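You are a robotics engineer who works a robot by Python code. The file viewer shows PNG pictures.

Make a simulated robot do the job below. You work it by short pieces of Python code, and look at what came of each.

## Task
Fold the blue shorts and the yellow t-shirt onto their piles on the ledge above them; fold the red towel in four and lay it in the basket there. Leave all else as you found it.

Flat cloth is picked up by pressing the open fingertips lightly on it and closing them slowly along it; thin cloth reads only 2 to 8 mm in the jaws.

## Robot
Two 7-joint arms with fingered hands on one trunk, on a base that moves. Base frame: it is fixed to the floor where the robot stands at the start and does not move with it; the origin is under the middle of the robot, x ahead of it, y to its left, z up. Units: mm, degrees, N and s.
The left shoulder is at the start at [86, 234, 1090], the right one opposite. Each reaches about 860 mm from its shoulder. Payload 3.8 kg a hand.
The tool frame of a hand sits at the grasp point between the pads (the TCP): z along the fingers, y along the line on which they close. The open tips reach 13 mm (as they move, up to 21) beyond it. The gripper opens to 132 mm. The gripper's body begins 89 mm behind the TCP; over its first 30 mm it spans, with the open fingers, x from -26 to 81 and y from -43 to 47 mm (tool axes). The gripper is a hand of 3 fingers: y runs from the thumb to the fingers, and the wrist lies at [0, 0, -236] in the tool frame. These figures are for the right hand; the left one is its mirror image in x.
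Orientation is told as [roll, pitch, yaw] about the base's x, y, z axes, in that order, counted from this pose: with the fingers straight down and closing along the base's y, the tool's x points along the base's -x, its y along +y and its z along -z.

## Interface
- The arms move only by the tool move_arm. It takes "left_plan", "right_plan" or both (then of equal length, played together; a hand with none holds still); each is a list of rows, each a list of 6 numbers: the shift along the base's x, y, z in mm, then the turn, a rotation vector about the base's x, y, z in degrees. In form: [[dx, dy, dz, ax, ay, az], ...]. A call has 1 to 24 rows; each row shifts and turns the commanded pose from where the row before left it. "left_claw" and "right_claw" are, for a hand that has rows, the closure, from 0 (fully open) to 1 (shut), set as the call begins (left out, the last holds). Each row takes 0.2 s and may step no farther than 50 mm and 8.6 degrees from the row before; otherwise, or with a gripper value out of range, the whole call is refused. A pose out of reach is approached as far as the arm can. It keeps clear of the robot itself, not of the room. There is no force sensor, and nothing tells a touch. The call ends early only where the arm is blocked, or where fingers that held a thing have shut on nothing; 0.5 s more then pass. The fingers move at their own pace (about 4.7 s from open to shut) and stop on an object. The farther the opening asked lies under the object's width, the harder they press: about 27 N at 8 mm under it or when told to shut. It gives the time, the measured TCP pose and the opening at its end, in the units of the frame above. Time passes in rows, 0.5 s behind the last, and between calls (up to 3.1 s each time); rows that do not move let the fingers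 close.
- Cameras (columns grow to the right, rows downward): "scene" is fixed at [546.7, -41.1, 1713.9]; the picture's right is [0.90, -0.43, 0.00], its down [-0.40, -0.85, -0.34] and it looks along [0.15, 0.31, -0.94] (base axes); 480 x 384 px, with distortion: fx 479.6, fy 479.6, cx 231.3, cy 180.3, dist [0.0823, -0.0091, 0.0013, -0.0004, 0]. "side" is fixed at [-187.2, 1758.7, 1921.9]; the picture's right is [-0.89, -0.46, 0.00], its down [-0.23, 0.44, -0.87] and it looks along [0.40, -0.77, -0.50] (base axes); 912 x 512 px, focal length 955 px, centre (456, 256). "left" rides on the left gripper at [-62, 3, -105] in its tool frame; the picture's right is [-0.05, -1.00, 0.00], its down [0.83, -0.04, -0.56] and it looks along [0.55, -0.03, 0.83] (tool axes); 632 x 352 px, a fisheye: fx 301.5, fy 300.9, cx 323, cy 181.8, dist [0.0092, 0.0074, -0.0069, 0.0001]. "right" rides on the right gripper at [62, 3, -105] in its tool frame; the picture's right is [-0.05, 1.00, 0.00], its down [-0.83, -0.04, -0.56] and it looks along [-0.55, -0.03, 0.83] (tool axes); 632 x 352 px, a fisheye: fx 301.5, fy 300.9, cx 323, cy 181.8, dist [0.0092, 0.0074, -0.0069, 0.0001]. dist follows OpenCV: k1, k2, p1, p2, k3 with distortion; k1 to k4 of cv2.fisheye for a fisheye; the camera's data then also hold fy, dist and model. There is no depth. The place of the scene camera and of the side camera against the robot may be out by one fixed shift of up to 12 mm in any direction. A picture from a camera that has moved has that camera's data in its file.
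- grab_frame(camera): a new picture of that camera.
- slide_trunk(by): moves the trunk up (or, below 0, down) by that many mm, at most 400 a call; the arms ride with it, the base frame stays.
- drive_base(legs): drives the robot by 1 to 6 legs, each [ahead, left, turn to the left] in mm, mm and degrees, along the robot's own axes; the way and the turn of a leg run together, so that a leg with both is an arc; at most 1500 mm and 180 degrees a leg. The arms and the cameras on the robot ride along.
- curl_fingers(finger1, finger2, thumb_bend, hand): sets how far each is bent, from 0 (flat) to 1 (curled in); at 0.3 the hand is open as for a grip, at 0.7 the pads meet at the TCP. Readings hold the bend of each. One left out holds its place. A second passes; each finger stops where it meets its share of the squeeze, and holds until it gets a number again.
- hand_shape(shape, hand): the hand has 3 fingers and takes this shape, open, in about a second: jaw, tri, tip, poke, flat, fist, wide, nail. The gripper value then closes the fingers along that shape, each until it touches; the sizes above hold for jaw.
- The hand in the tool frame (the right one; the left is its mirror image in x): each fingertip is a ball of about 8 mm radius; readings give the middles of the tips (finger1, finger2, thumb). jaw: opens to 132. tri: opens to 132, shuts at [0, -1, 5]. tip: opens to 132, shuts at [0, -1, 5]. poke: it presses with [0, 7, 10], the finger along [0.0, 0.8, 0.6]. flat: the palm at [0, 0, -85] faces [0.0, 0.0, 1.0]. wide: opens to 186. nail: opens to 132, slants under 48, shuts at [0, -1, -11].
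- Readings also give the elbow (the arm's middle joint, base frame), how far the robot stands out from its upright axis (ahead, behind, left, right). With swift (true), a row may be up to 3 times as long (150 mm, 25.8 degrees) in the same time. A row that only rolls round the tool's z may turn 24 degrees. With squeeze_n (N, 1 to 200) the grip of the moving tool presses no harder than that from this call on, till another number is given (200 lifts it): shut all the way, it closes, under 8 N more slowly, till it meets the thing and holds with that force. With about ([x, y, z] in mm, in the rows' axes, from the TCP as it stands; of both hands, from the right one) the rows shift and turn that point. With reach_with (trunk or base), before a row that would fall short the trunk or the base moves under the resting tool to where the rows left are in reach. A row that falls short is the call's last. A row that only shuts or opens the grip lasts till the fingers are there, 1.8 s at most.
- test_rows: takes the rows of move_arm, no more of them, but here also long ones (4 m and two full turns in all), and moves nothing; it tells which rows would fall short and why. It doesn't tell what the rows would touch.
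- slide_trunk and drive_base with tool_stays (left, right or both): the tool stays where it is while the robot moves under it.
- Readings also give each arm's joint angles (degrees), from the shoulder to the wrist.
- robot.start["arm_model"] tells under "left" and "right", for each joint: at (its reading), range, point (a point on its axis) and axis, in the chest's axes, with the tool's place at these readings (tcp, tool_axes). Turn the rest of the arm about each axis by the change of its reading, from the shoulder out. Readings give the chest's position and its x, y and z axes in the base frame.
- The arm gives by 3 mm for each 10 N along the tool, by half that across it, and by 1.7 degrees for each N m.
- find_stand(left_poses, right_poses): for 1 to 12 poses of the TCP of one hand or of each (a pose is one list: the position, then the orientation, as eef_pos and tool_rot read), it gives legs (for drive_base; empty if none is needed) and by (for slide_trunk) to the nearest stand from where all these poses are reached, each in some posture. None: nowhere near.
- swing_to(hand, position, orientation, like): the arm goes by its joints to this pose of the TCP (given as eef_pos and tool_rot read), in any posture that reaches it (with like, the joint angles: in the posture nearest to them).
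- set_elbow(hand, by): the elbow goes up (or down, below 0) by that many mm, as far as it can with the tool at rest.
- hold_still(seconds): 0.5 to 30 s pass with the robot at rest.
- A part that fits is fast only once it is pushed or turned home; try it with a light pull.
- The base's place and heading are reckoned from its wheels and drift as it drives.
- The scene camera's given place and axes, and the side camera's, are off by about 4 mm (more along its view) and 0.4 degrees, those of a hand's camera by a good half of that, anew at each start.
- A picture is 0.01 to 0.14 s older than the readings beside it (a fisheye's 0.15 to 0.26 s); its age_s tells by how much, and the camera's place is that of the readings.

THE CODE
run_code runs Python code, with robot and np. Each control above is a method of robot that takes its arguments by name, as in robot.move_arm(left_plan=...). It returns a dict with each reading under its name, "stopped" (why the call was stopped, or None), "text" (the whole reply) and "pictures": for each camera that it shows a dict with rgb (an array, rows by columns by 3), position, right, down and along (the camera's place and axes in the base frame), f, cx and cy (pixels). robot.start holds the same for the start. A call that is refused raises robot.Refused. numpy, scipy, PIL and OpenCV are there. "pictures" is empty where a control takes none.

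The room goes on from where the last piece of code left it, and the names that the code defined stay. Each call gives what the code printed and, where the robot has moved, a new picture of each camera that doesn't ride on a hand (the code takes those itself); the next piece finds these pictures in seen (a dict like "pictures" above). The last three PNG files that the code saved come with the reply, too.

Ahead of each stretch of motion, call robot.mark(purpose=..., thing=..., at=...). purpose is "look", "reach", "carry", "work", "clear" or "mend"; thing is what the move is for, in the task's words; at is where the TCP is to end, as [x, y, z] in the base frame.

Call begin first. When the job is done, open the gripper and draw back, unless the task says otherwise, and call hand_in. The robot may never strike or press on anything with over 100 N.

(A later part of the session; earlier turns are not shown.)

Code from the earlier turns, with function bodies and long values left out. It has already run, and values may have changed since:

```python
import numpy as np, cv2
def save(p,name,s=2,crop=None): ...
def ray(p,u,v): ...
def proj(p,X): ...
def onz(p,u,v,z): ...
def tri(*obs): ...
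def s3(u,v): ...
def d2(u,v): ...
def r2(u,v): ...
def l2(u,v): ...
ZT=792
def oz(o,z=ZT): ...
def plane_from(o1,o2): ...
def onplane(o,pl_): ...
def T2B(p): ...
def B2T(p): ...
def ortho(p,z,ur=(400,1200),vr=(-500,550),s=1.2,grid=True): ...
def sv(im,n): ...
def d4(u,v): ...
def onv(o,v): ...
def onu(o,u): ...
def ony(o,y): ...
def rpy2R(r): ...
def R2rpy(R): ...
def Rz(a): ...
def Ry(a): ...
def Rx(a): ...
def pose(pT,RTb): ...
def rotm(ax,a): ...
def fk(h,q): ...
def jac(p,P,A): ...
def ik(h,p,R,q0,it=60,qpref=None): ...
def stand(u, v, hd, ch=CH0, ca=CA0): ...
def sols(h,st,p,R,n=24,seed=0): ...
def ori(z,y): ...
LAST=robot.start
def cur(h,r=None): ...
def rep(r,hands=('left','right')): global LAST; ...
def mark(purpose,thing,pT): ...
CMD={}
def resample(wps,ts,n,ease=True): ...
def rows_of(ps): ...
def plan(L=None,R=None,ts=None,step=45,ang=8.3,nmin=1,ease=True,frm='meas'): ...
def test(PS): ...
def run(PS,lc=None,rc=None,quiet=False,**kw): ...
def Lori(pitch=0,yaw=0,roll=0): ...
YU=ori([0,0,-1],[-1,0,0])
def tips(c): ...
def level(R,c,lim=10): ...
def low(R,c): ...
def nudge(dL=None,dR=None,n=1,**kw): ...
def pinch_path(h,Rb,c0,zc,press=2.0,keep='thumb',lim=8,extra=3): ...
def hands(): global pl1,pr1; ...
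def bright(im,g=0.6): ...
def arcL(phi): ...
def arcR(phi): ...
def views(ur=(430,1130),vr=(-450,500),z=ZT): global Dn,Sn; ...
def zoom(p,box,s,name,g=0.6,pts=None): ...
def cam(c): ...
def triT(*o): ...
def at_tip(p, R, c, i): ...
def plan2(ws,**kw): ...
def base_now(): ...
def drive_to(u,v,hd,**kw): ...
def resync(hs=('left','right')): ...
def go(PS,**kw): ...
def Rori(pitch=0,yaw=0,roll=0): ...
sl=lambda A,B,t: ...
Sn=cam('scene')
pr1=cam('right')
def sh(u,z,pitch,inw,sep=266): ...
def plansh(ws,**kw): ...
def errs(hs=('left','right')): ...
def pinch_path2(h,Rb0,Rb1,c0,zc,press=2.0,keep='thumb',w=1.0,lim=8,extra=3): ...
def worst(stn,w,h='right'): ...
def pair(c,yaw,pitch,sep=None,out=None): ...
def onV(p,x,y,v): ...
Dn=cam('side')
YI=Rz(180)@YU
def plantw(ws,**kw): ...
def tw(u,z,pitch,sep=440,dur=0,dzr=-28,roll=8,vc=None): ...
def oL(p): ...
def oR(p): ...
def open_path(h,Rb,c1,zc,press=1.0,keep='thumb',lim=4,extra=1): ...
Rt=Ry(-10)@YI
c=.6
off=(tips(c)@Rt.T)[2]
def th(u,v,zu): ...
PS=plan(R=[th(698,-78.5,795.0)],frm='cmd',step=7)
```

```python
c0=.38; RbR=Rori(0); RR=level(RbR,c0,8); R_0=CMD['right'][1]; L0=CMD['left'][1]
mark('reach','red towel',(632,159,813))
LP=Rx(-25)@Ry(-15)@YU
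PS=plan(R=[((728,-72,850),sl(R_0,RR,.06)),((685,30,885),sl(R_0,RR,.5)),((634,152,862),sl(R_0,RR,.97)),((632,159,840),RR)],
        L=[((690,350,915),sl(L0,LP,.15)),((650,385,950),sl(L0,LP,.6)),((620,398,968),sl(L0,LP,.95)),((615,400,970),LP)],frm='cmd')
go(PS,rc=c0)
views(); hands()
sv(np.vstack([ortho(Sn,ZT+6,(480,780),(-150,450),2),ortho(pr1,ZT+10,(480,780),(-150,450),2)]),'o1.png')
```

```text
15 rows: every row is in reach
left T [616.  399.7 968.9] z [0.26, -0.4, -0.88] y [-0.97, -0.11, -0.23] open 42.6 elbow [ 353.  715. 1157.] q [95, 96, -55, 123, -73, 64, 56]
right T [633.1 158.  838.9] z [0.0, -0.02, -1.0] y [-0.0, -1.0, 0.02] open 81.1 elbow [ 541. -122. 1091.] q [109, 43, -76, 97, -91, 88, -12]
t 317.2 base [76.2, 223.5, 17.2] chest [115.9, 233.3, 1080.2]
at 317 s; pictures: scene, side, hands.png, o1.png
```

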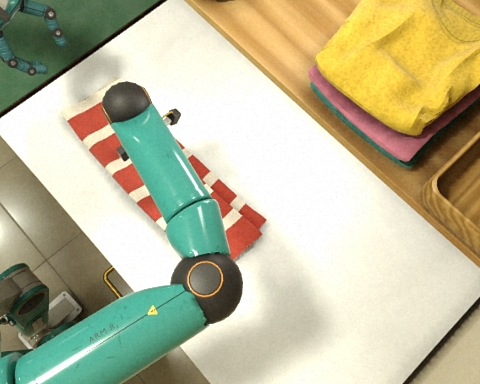

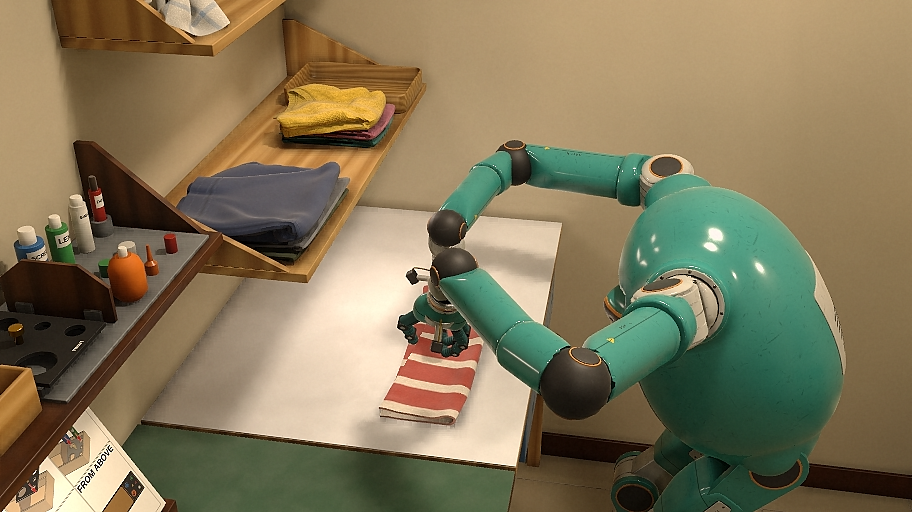

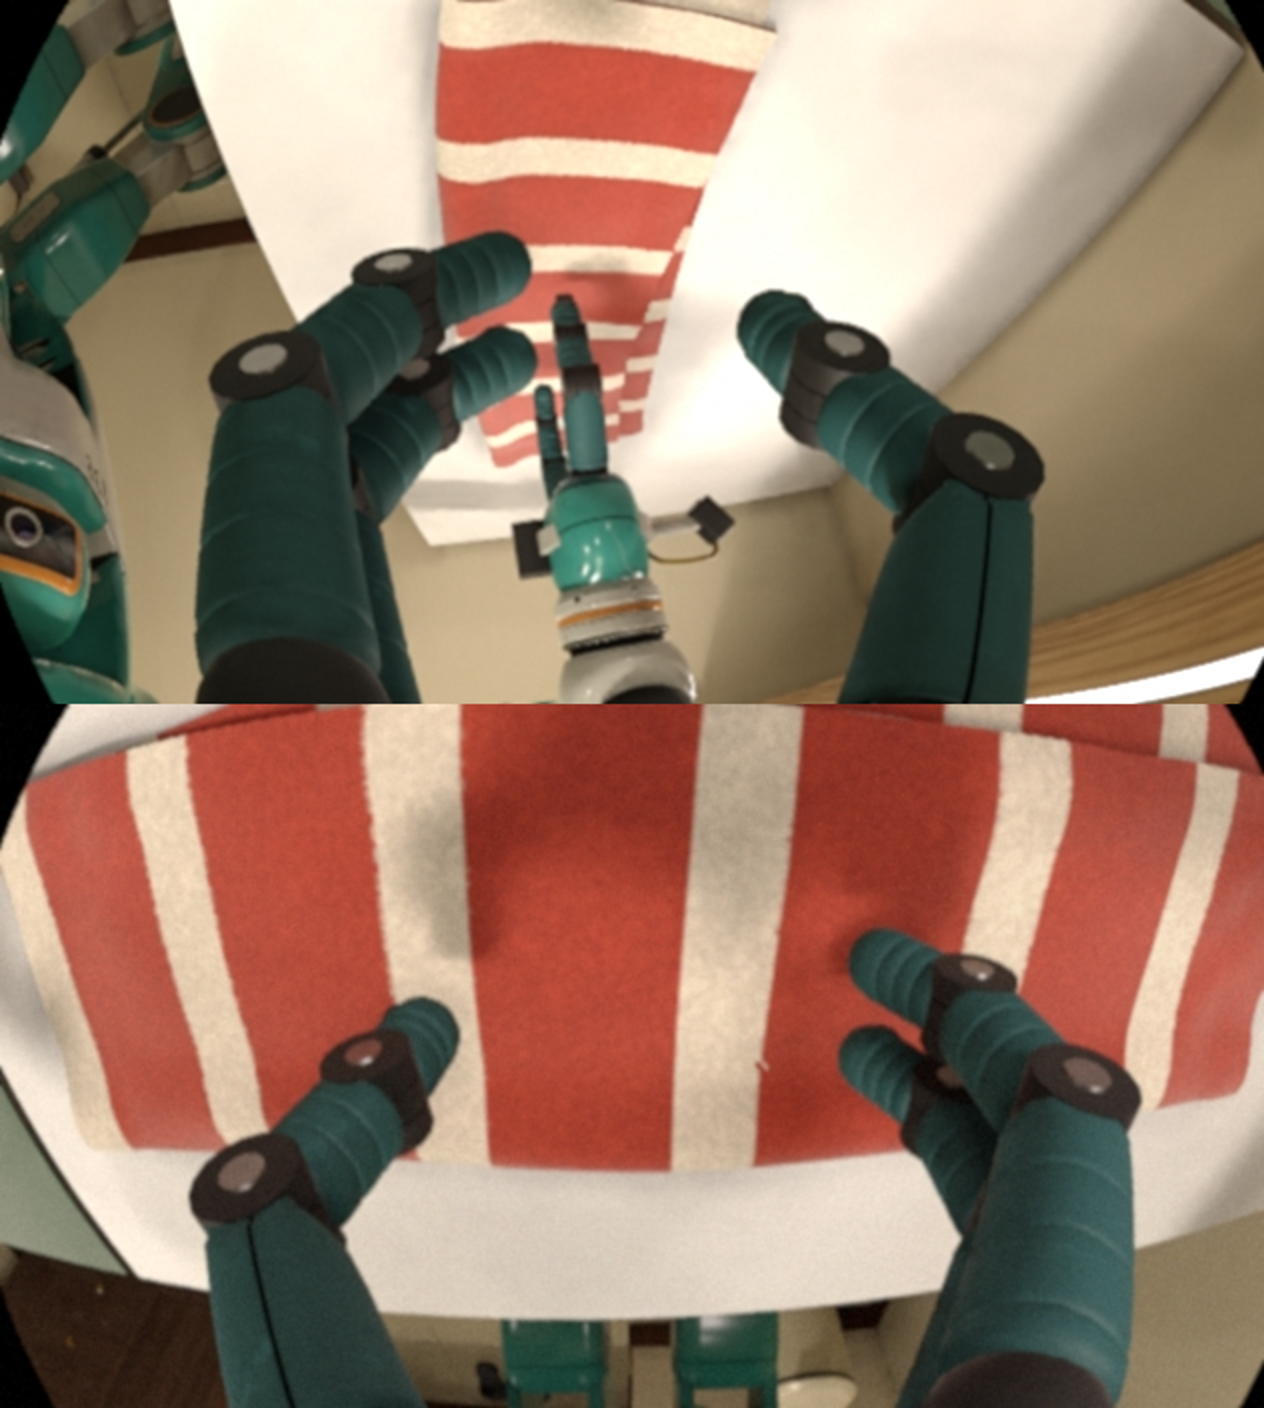

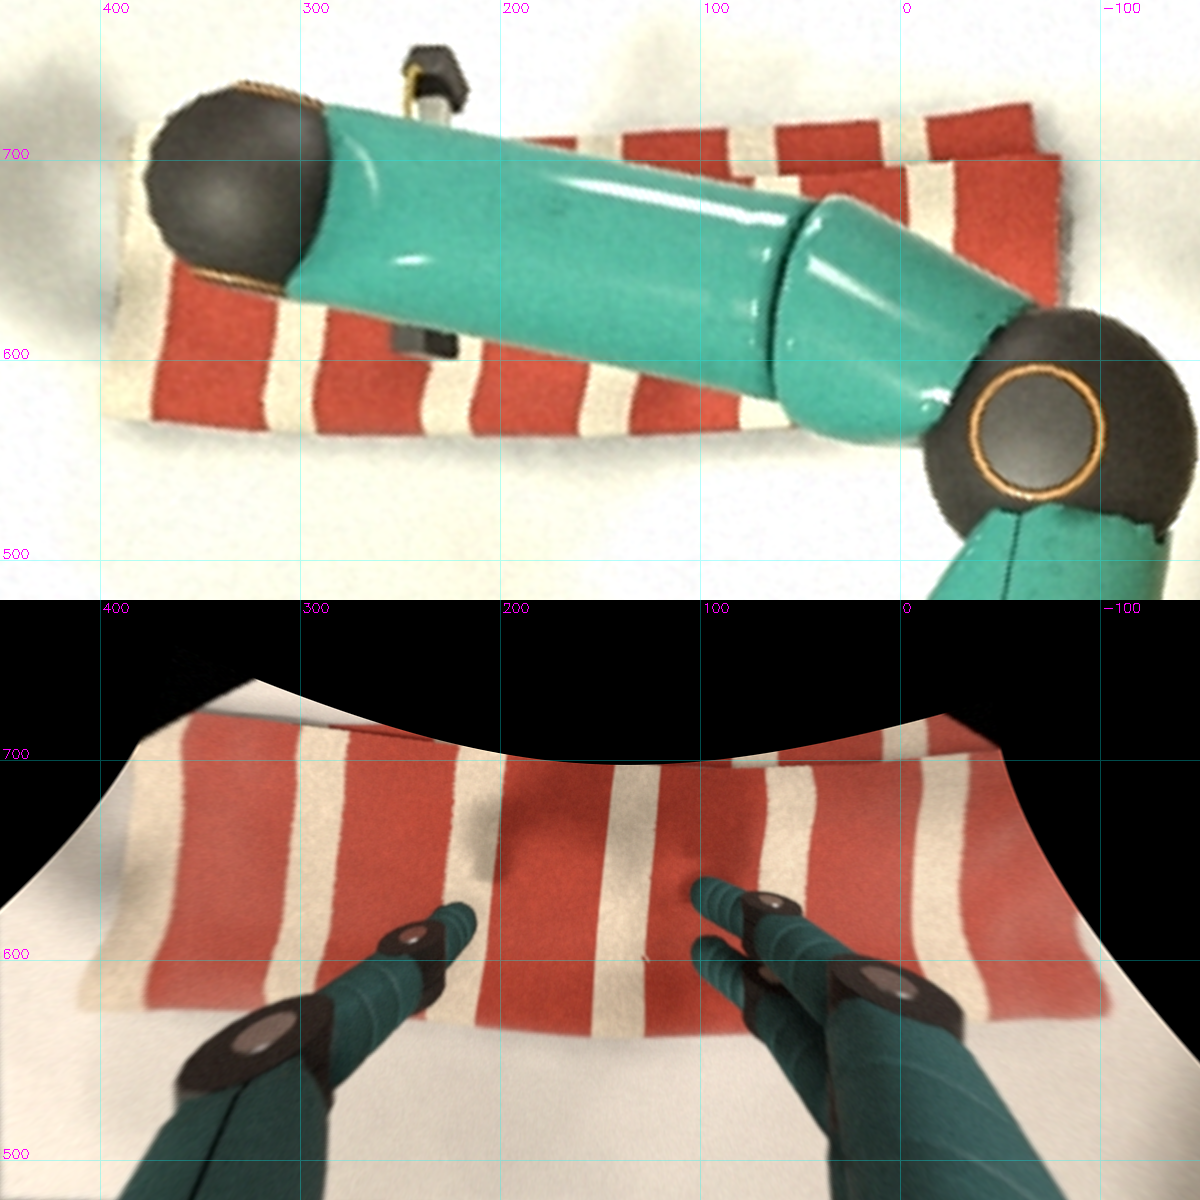

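```python
PS=plan(R=[((637,156,798+low(RR,c0)),RR)],frm='cmd',step=10)
run(PS,quiet=True); errs(('right',))
```

```text
right err [ 0.8 -1.   0.9] underside 797.8 [[12.2, 48.3, 6.4], [-11.9, 48.9, 4.6], [0.6, -50.7, 4.3]] 81.1
at 318 s; pictures: scene, side
```

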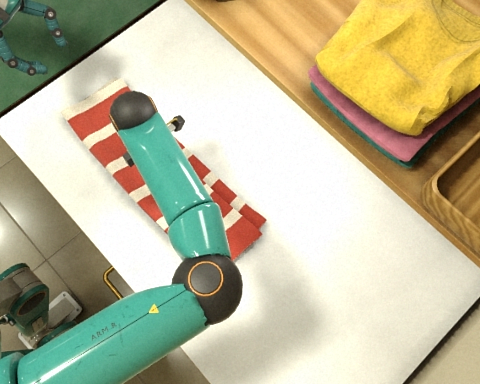

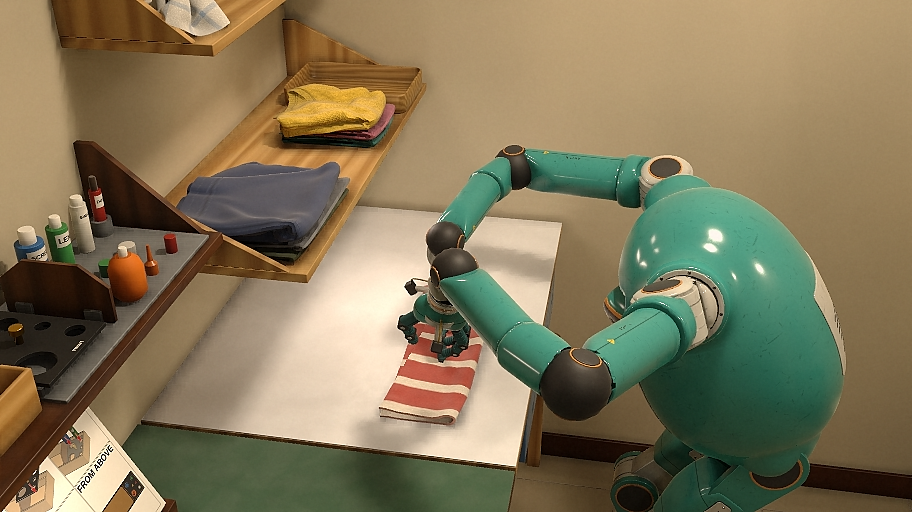

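```python
import inspect
print(CMD)
print(cur('right'), cur('left'), c0, base_now())
```

```text
{'left': (array([615., 400., 970.]), array([[ 0.  , -0.97,  0.26],
       [-0.91, -0.11, -0.41],
       [ 0.42, -0.23, -0.88]])), 'right': (array([637.  , 156.  , 810.61]), array([[ 1.  , -0.  , -0.  ],
       [-0.  , -1.  , -0.01],
       [ 0.  ,  0.01, -1.  ]]))}
(array([637.77, 155.04, 811.5 ]), array([[ 1.  ,  0.  ,  0.  ],
       [ 0.  , -1.  , -0.01],
       [ 0.  ,  0.01, -1.  ]])) (array([615.69, 399.92, 969.3 ]), array([[-0.  , -0.97,  0.26],
       [-0.91, -0.11, -0.41],
       [ 0.42, -0.24, -0.88]])) 0.38 (np.float64(138.88296037856702), np.float64(190.97176052098743), 0.0)
at 318 s; pictures: none, as the robot has not moved
```

```python
hands(); views(); sv(np.hstack([cv2.resize(Sn['rgb'],(640,512)),Dn['rgb']]),'raw.png')
```

```text
at 318 s; pictures: hands.png, o1.png, raw.png
```

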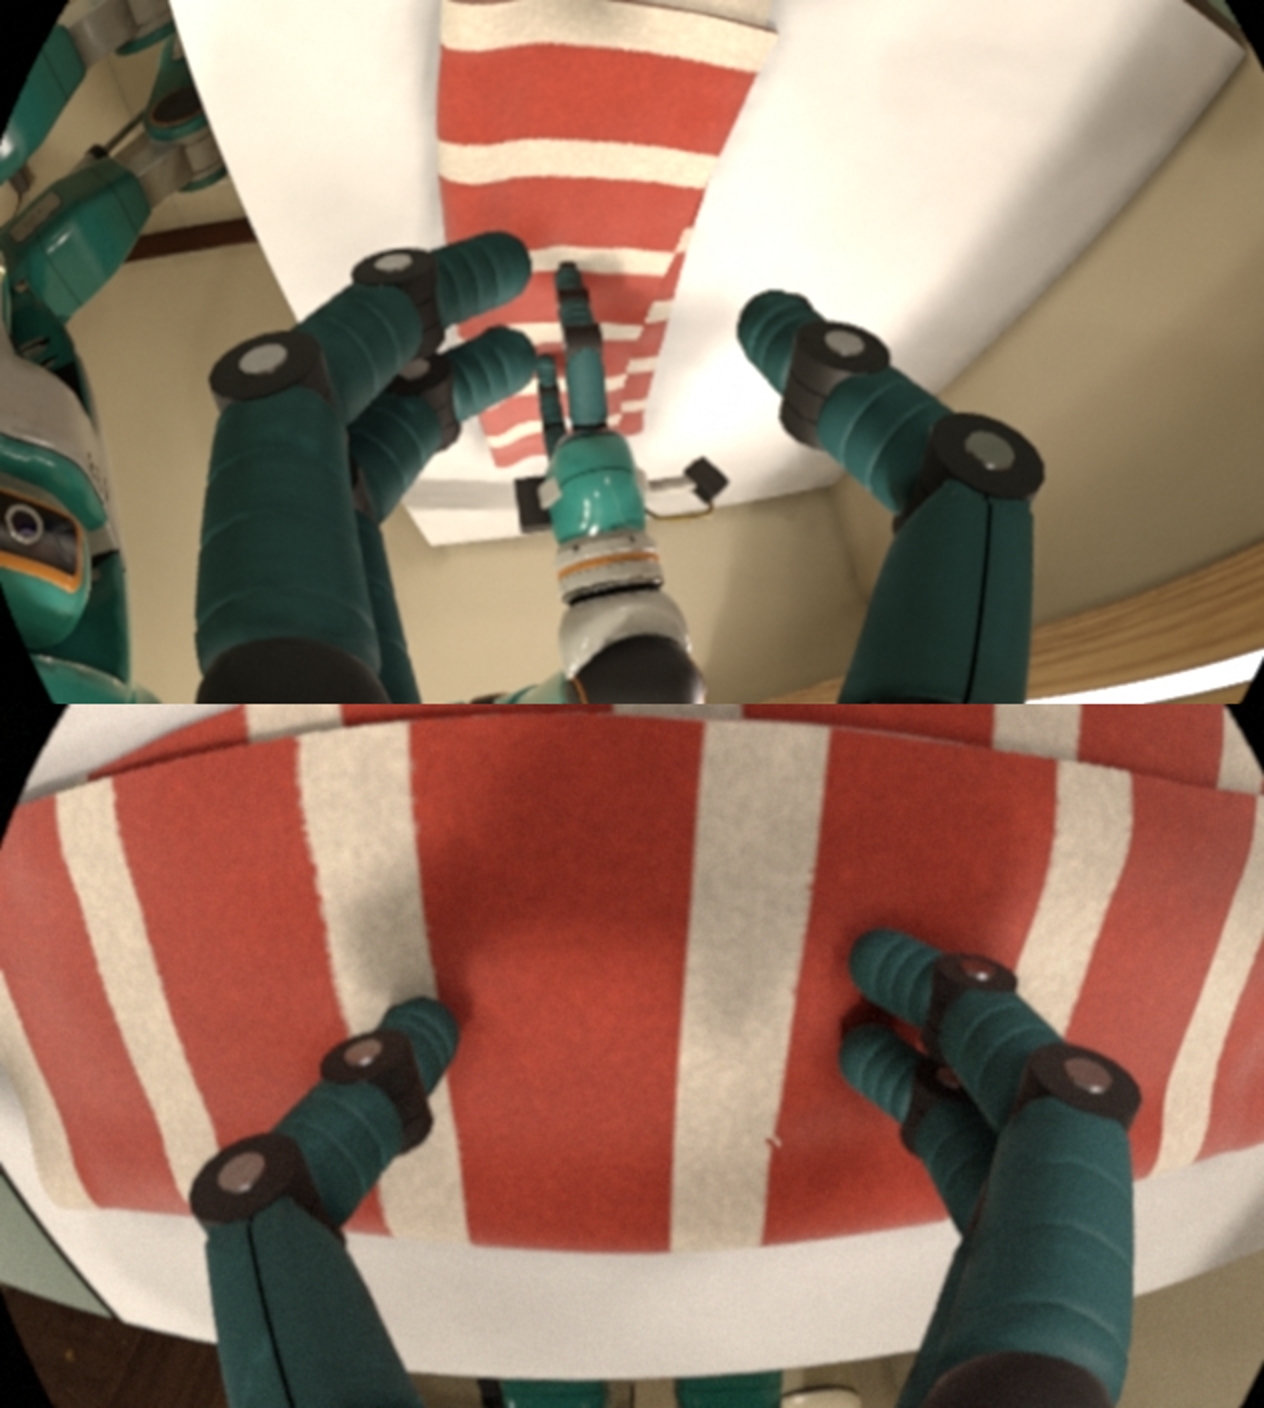

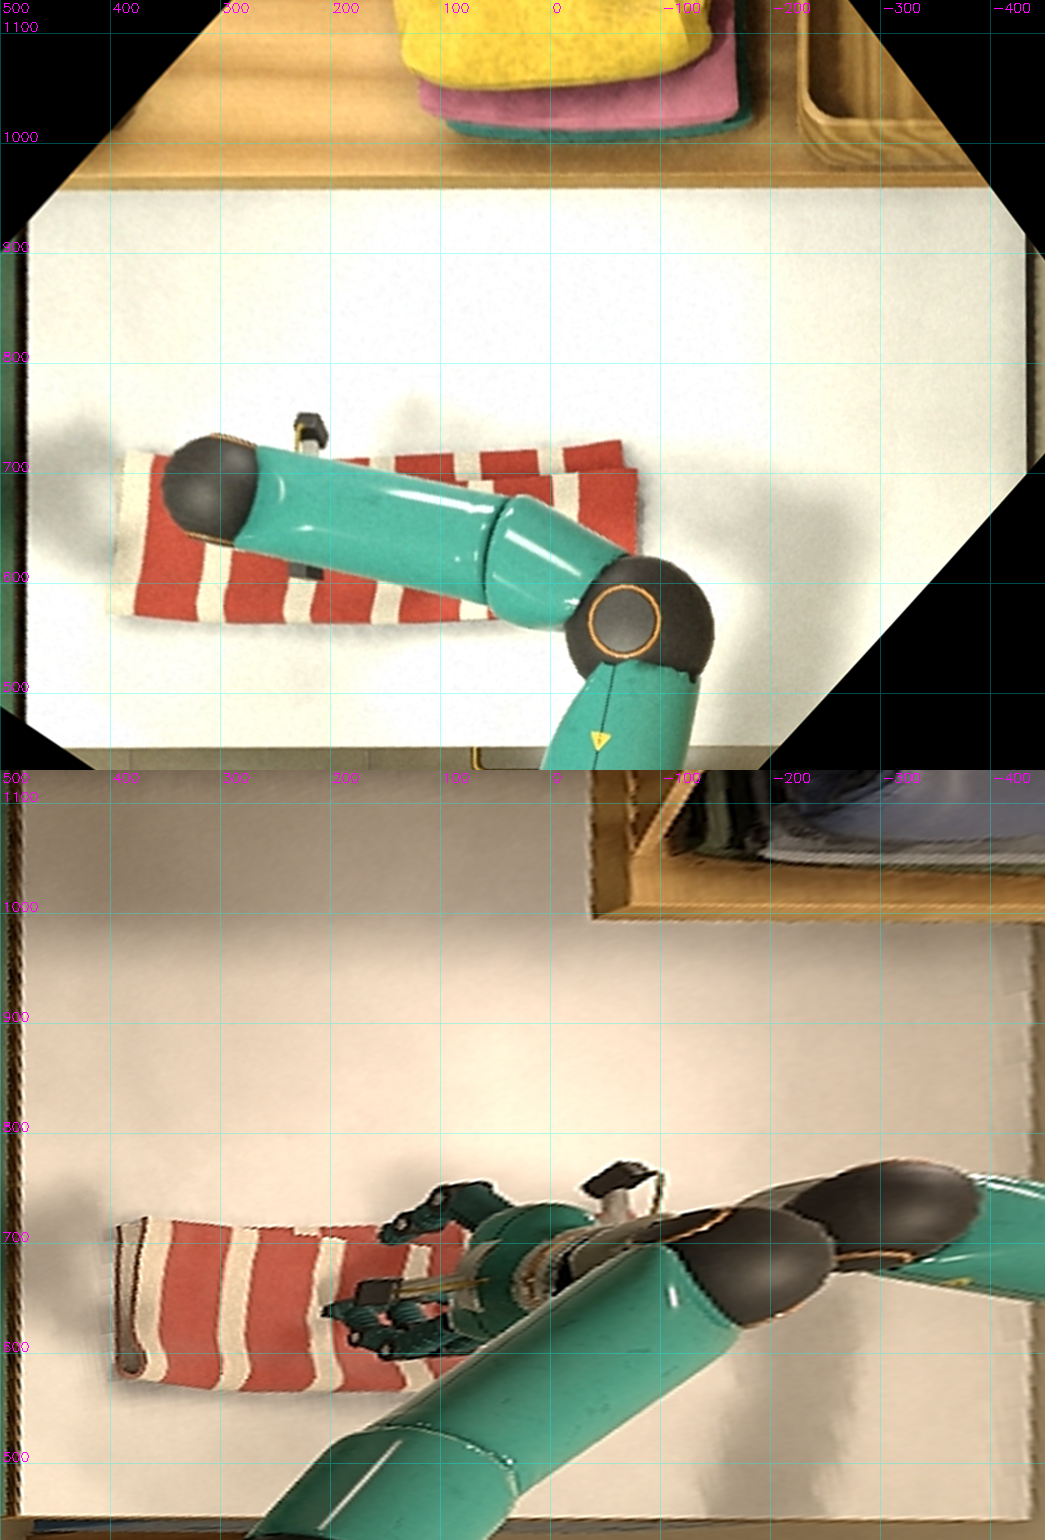

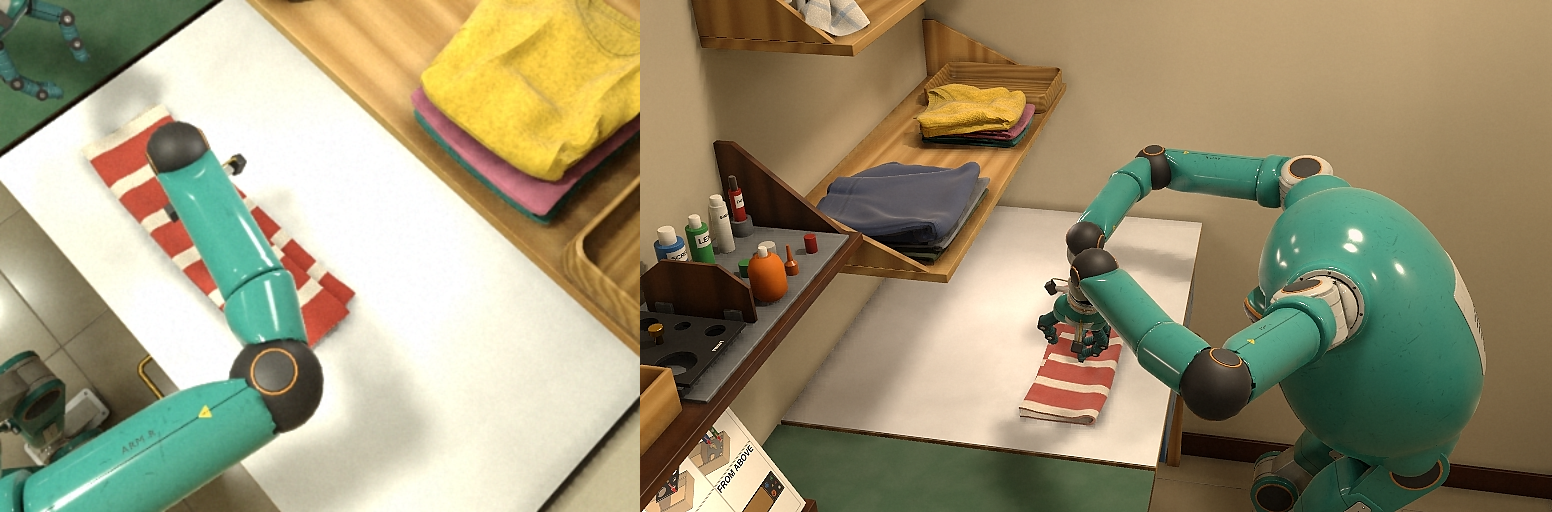

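```python
mark('work','red towel',(637,156,810))
psR=pinch_path2('right',RbR,RbR,c0,798.2,press=2.2,keep='mid',lim=6)
print(len(psR),[np.round(p[0][2],1) for p in psR])
r=run({'right':psR},rc=1)
hands()
```

```text
19 [np.float64(810.6), np.float64(808.6), np.float64(808.6), np.float64(808.6), np.float64(808.6), np.float64(808.6), np.float64(808.6), np.float64(808.6), np.float64(808.6), np.float64(808.6), np.float64(808.6), np.float64(808.6), np.float64(808.6), np.float64(808.6), np.float64(808.6), np.float64(808.6), np.float64(808.6), np.float64(808.6), np.float64(808.6)]
right T [638.8 154.9 811.8] z [-0.0, -0.06, -1.0] y [-0.0, -1.0, 0.06] open 33.0 elbow [ 543. -113. 1082.] q [109, 41, -79, 94, -93, 87, -13]
t 322.4 base [76.2, 223.5, 17.2] chest [116.0, 233.3, 1078.6]
at 323 s; pictures: scene, side, hands.png
```

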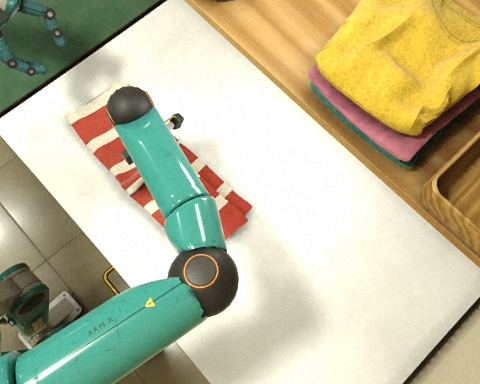

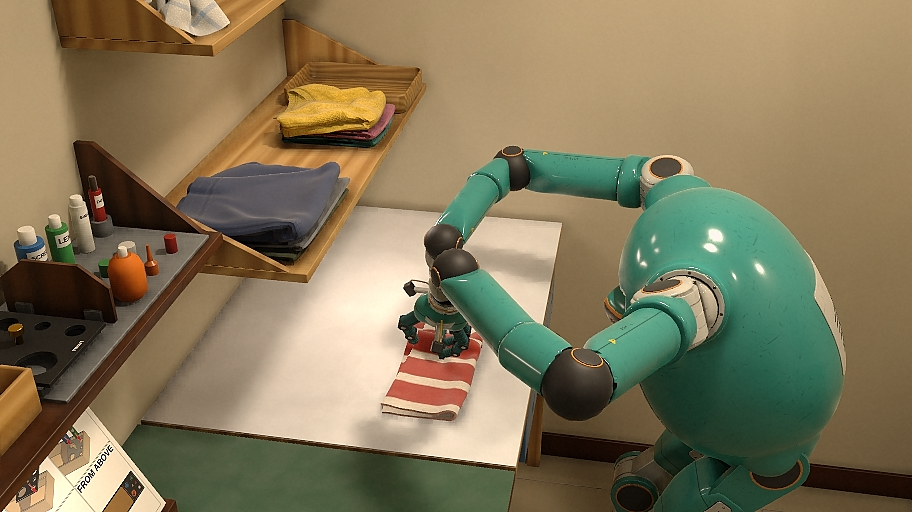

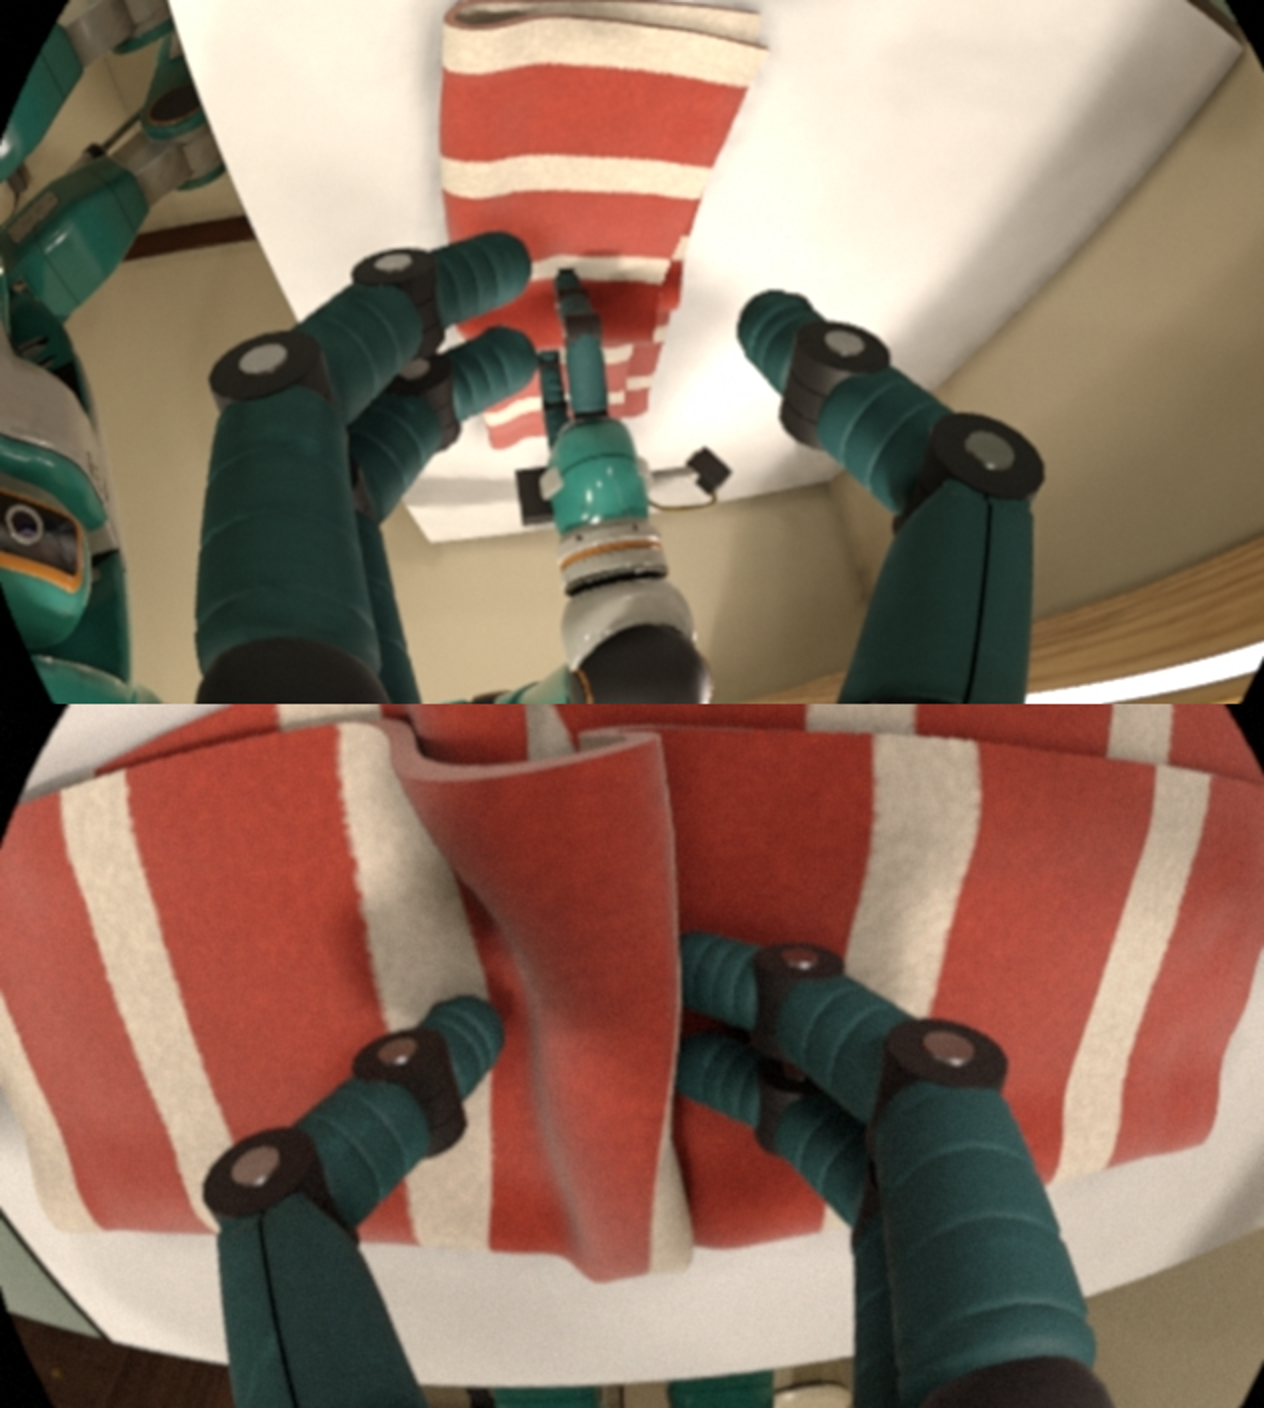

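```python
p0,R_0=CMD['right']
def tiltR(a): return Rx(a)@RbR
print(np.round(tiltR(-1.0),3), np.round(R_0,3))
ps=[(p0,R_0)]
for i,(a,z) in enumerate([(-1.0,809.8),(-1.0,809.8),(-1.0,809.8),(-1.0,809.8),(-1.2,809.7),(-1.4,809.7),(-1.6,809.6),(-1.8,809.6),(-2,809.6),(-2,809.6)]):
    ps.append((np.array([637,156,z]),tiltR(a)))
r=run({'right':ps},rc=1)
print([l for l in LAST['text'].split('\n') if l.startswith('right_f') or l.startswith('right_b')])
hands()
```

```text
[[ 1.   -0.    0.  ]
 [-0.   -1.   -0.02]
 [ 0.    0.02 -1.  ]] [[ 1.   -0.   -0.  ]
 [-0.   -1.   -0.07]
 [-0.    0.07 -1.  ]]
right T [638.6 155.2 811. ] z [0.0, -0.03, -1.0] y [0.0, -1.0, 0.03] open 14.8 elbow [ 542. -120. 1080.] q [108, 42, -78, 95, -93, 85, -13]
t 325.7 base [76.2, 223.5, 17.2] chest [116.0, 233.4, 1078.6]
['right_bend: [0.75, 0.75, 0.56]', 'right_fingertips: [[12.0, -5.1, 1.8], [-12.0, -5.2, 2.7], [-0.5, -28.4, 3.8]]']
at 326 s; pictures: scene, side, hands.png
```

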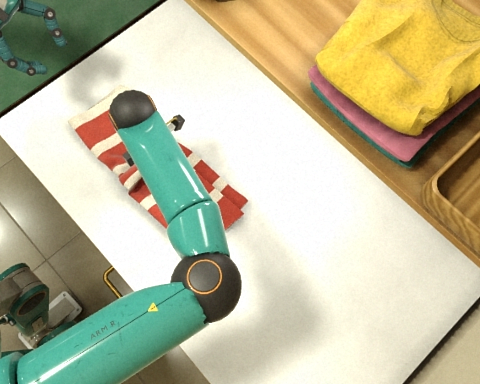

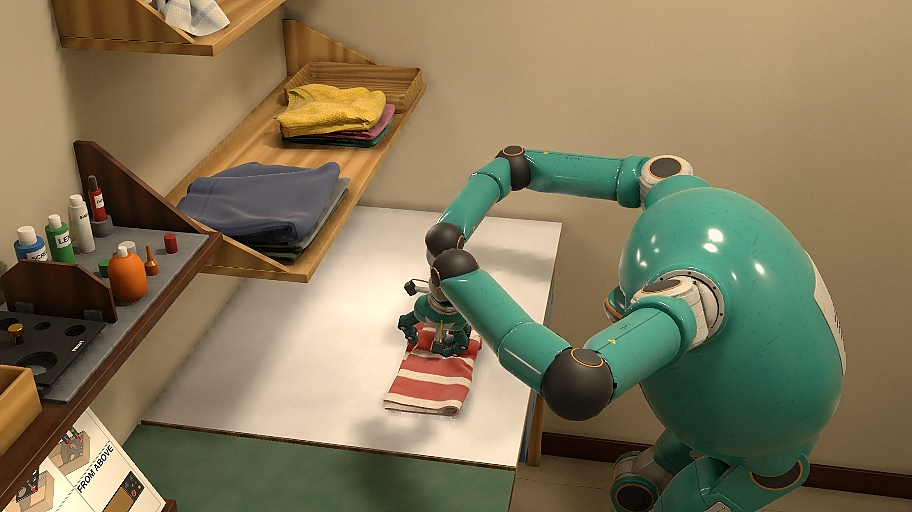

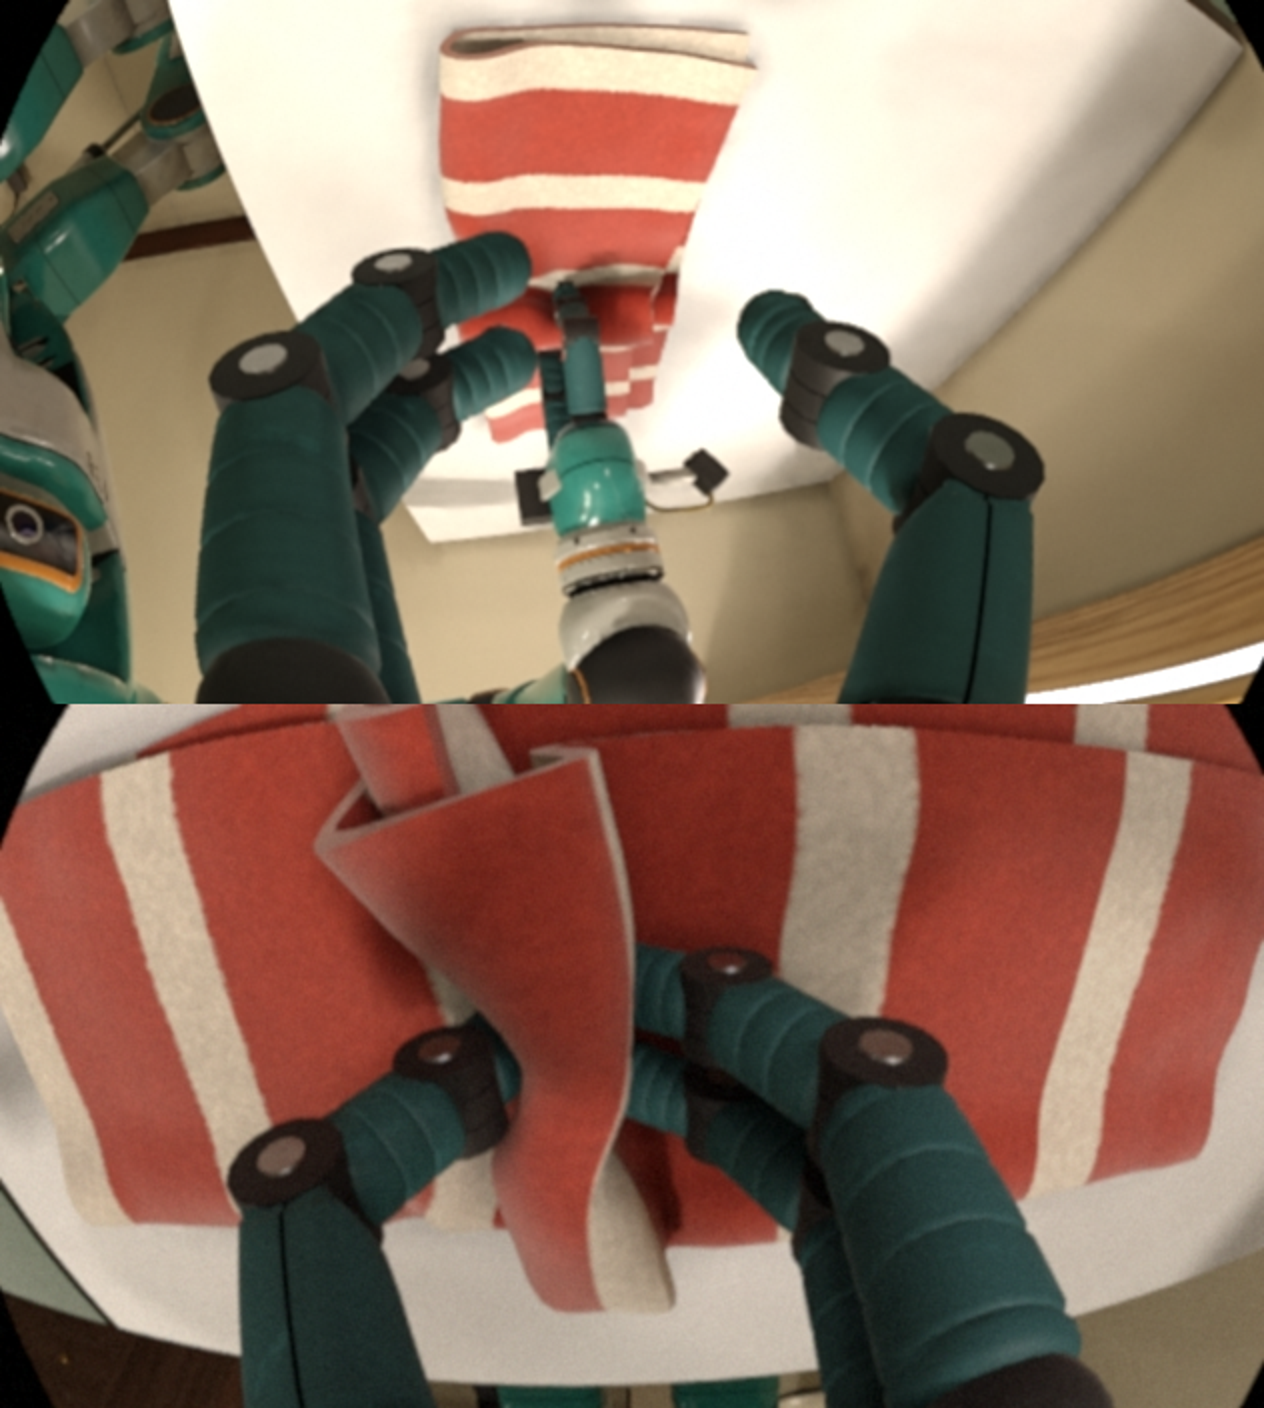

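```python
mark('work','red towel',(630,140,1050))
PS=plan(R=[((637,156,850),RbR),((630,140,1050),RbR)],step=28,frm='cmd')
r=go(PS)
print([l for l in LAST['text'].split('\n') if l.startswith('right_f') or l.startswith('right_b')])
hands()
```

```text
11 rows: every row is in reach
right T [ 630.8  138.3 1048.9] z [0.0, -0.0, -1.0] y [0.0, -1.0, 0.0] open 14.6 elbow [ 518. -128. 1211.] q [130, 49, -70, 90, -71, 103, -17]
t 328.4 base [76.2, 223.5, 17.2] chest [116.3, 233.4, 1078.9]
['right_bend: [0.76, 0.75, 0.57]', 'right_fingertips: [[12.0, -5.1, 1.8], [-12.0, -5.2, 2.7], [-0.5, -28.4, 3.8]]']
at 329 s; pictures: scene, side, hands.png
```

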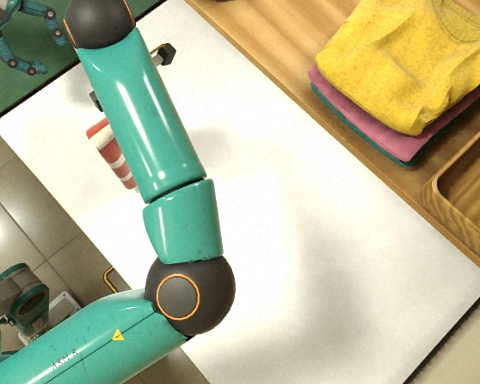

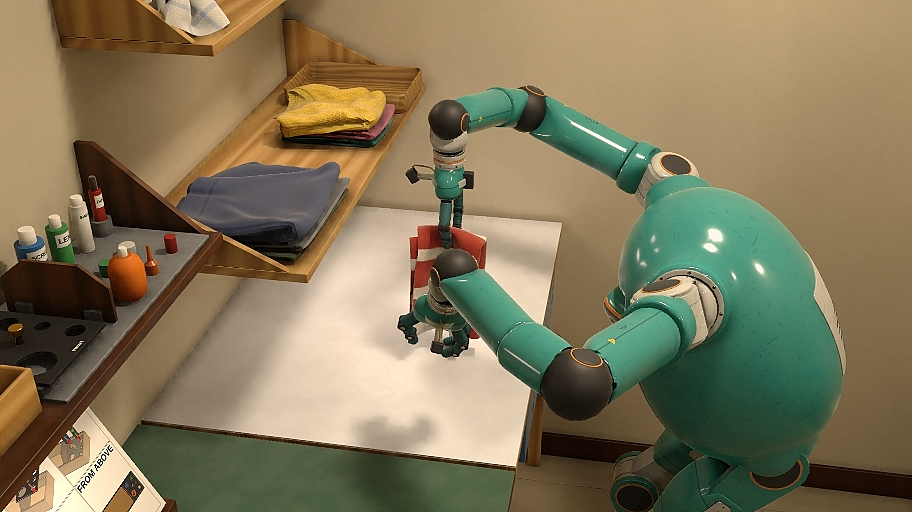

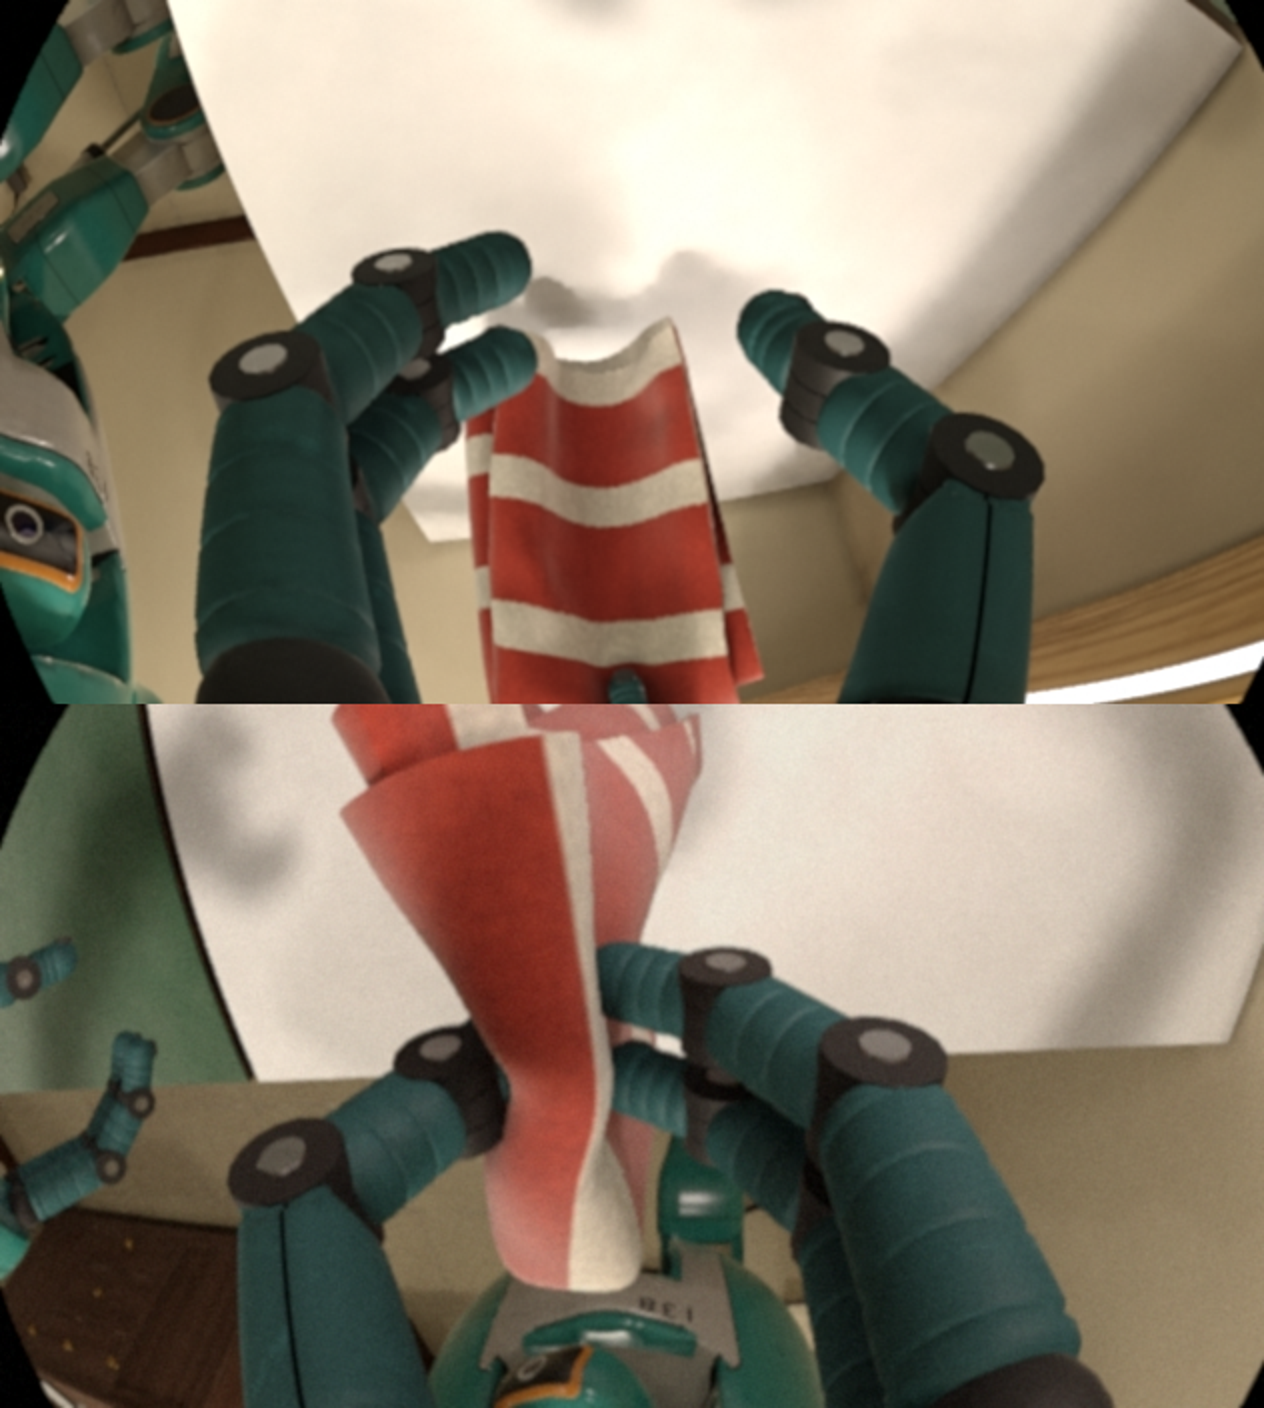

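```python
Sn=cam('scene'); Dn=cam('side')
sv(ortho(Sn,150,(-100,700),(-450,600),1.0),'o1.png')
for st_ in [(215,110,26),(200,100,20),(215,60,15),(190,120,28)]:
    st=stand(*st_); print(st_)
    for p,pt in [((700,-200,1400),80),((1065,-321,1335),80),((960,-321,1270),62),((860,-321,1190),45),((745,-321,1260),40)]:
        S_=sols('right',st,p,Ry(-pt)@YU,n=16)
        if S_:
            E=np.array([s[1] for s in S_]); print('  ',p,pt,len(S_),'elbow v',E[:,1].min(),E[:,1].max(),'z',E[:,2].min(),E[:,2].max(),'u',E[:,0].min(),E[:,0].max(), S_[0][0])
        else: print('  ',p,pt,'none')
```

```text
(215, 110, 26)
   (700, -200, 1400) 80 9 elbow v -363.0 81.0 z 1186.0 1358.0 u 376.0 530.0 [109. 145. -19. 114. -86.  80.  39.]
   (1065, -321, 1335) 80 10 elbow v -279.0 -105.0 z 1146.0 1293.0 u 559.0 683.0 [ 17. 126.  10.  43. -56.  33.  -7.]
   (960, -321, 1270) 62 15 elbow v -347.0 -62.0 z 1108.0 1311.0 u 464.0 676.0 [ 50. 145. -42.  71. -35.  38.  -8.]
   (860, -321, 1190) 45 13 elbow v -379.0 -42.0 z 1093.0 1263.0 u 409.0 677.0 [ 82. 145. -52.  90. -61.  61.   8.]
   (745, -321, 1260) 40 12 elbow v -382.0 -44.0 z 1179.0 1332.0 u 388.0 615.0 [100. 145. -39.  89. -69.  94.  12.]
(200, 100, 20)
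   (700, -200, 1400) 80 10 elbow v -383.0 68.0 z 1190.0 1323.0 u 319.0 530.0 [ 95. 145. -15. 113. -84.  67.  44.]
   (1065, -321, 1335) 80 7 elbow v -285.0 -138.0 z 1164.0 1250.0 u 578.0 653.0 [ 121.   90.  -47.   43. -108.   49.   -2.]
   (960, -321, 1270) 62 15 elbow v -350.0 -83.0 z 1112.0 1319.0 u 463.0 654.0 [ 38. 123.   4.  65. -77.  55.  11.]
   (860, -321, 1190) 45 13 elbow v -388.0 -59.0 z 1098.0 1309.0 u 398.0 658.0 [ 54. 145. -37.  85. -45.  50.   3.]
   (745, -321, 1260) 40 13 elbow v -393.0 -56.0 z 1180.0 1302.0 u 346.0 607.0 [ 79. 145. -32.  88. -58.  81.  10.]
(215, 60, 15)
   (700, -200, 1400) 80 12 elbow v -416.0 47.0 z 1215.0 1287.0 u 308.0 544.0 [ 81. 145.  -2. 115. -83.  64.  53.]
   (1065, -321, 1335) 80 12 elbow v -344.0 -144.0 z 1142.0 1268.0 u 556.0 662.0 [ 127.   86.  -61.   53. -110.   47.   13.]
   (960, -321, 1270) 62 13 elbow v -398.0 -97.0 z 1102.0 1313.0 u 460.0 661.0 [ 106.   97.  -35.   77. -108.   75.   20.]
   (860, -321, 1190) 45 13 elbow v -431.0 -75.0 z 1102.0 1316.0 u 399.0 659.0 [ 50. 138. -19.  91. -60.  55.  19.]
   (745, -321, 1260) 40 13 elbow v -432.0 -60.0 z 1188.0 1296.0 u 339.0 598.0 [ 69. 144. -21.  93. -55.  77.  17.]
(190, 120, 28)
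   (700, -200, 1400) 80 9 elbow v -350.0 85.0 z 1174.0 1361.0 u 368.0 527.0 [111. 145. -23. 112. -88.  79.  36.]
   (1065, -321, 1335) 80 11 elbow v -215.0 -126.0 z 1176.0 1248.0 u 588.0 654.0 [-11. 130.  25.  19. -32.  39. -26.]
   (960, -321, 1270) 62 10 elbow v -321.0 -68.0 z 1120.0 1314.0 u 470.0 655.0 [ 48. 141. -41.  63. -33.  40. -12.]
   (860, -321, 1190) 45 13 elbow v -359.0 -43.0 z 1117.0 1270.0 u 407.0 657.0 [ 77. 145. -54.  83. -56.  59.   3.]
   (745, -321, 1260) 40 13 elbow v -363.0 -43.0 z 1179.0 1332.0 u 381.0 597.0 [ 98. 145. -40.  84. -70.  93.   8.]
at 332 s; pictures: o1.png
```

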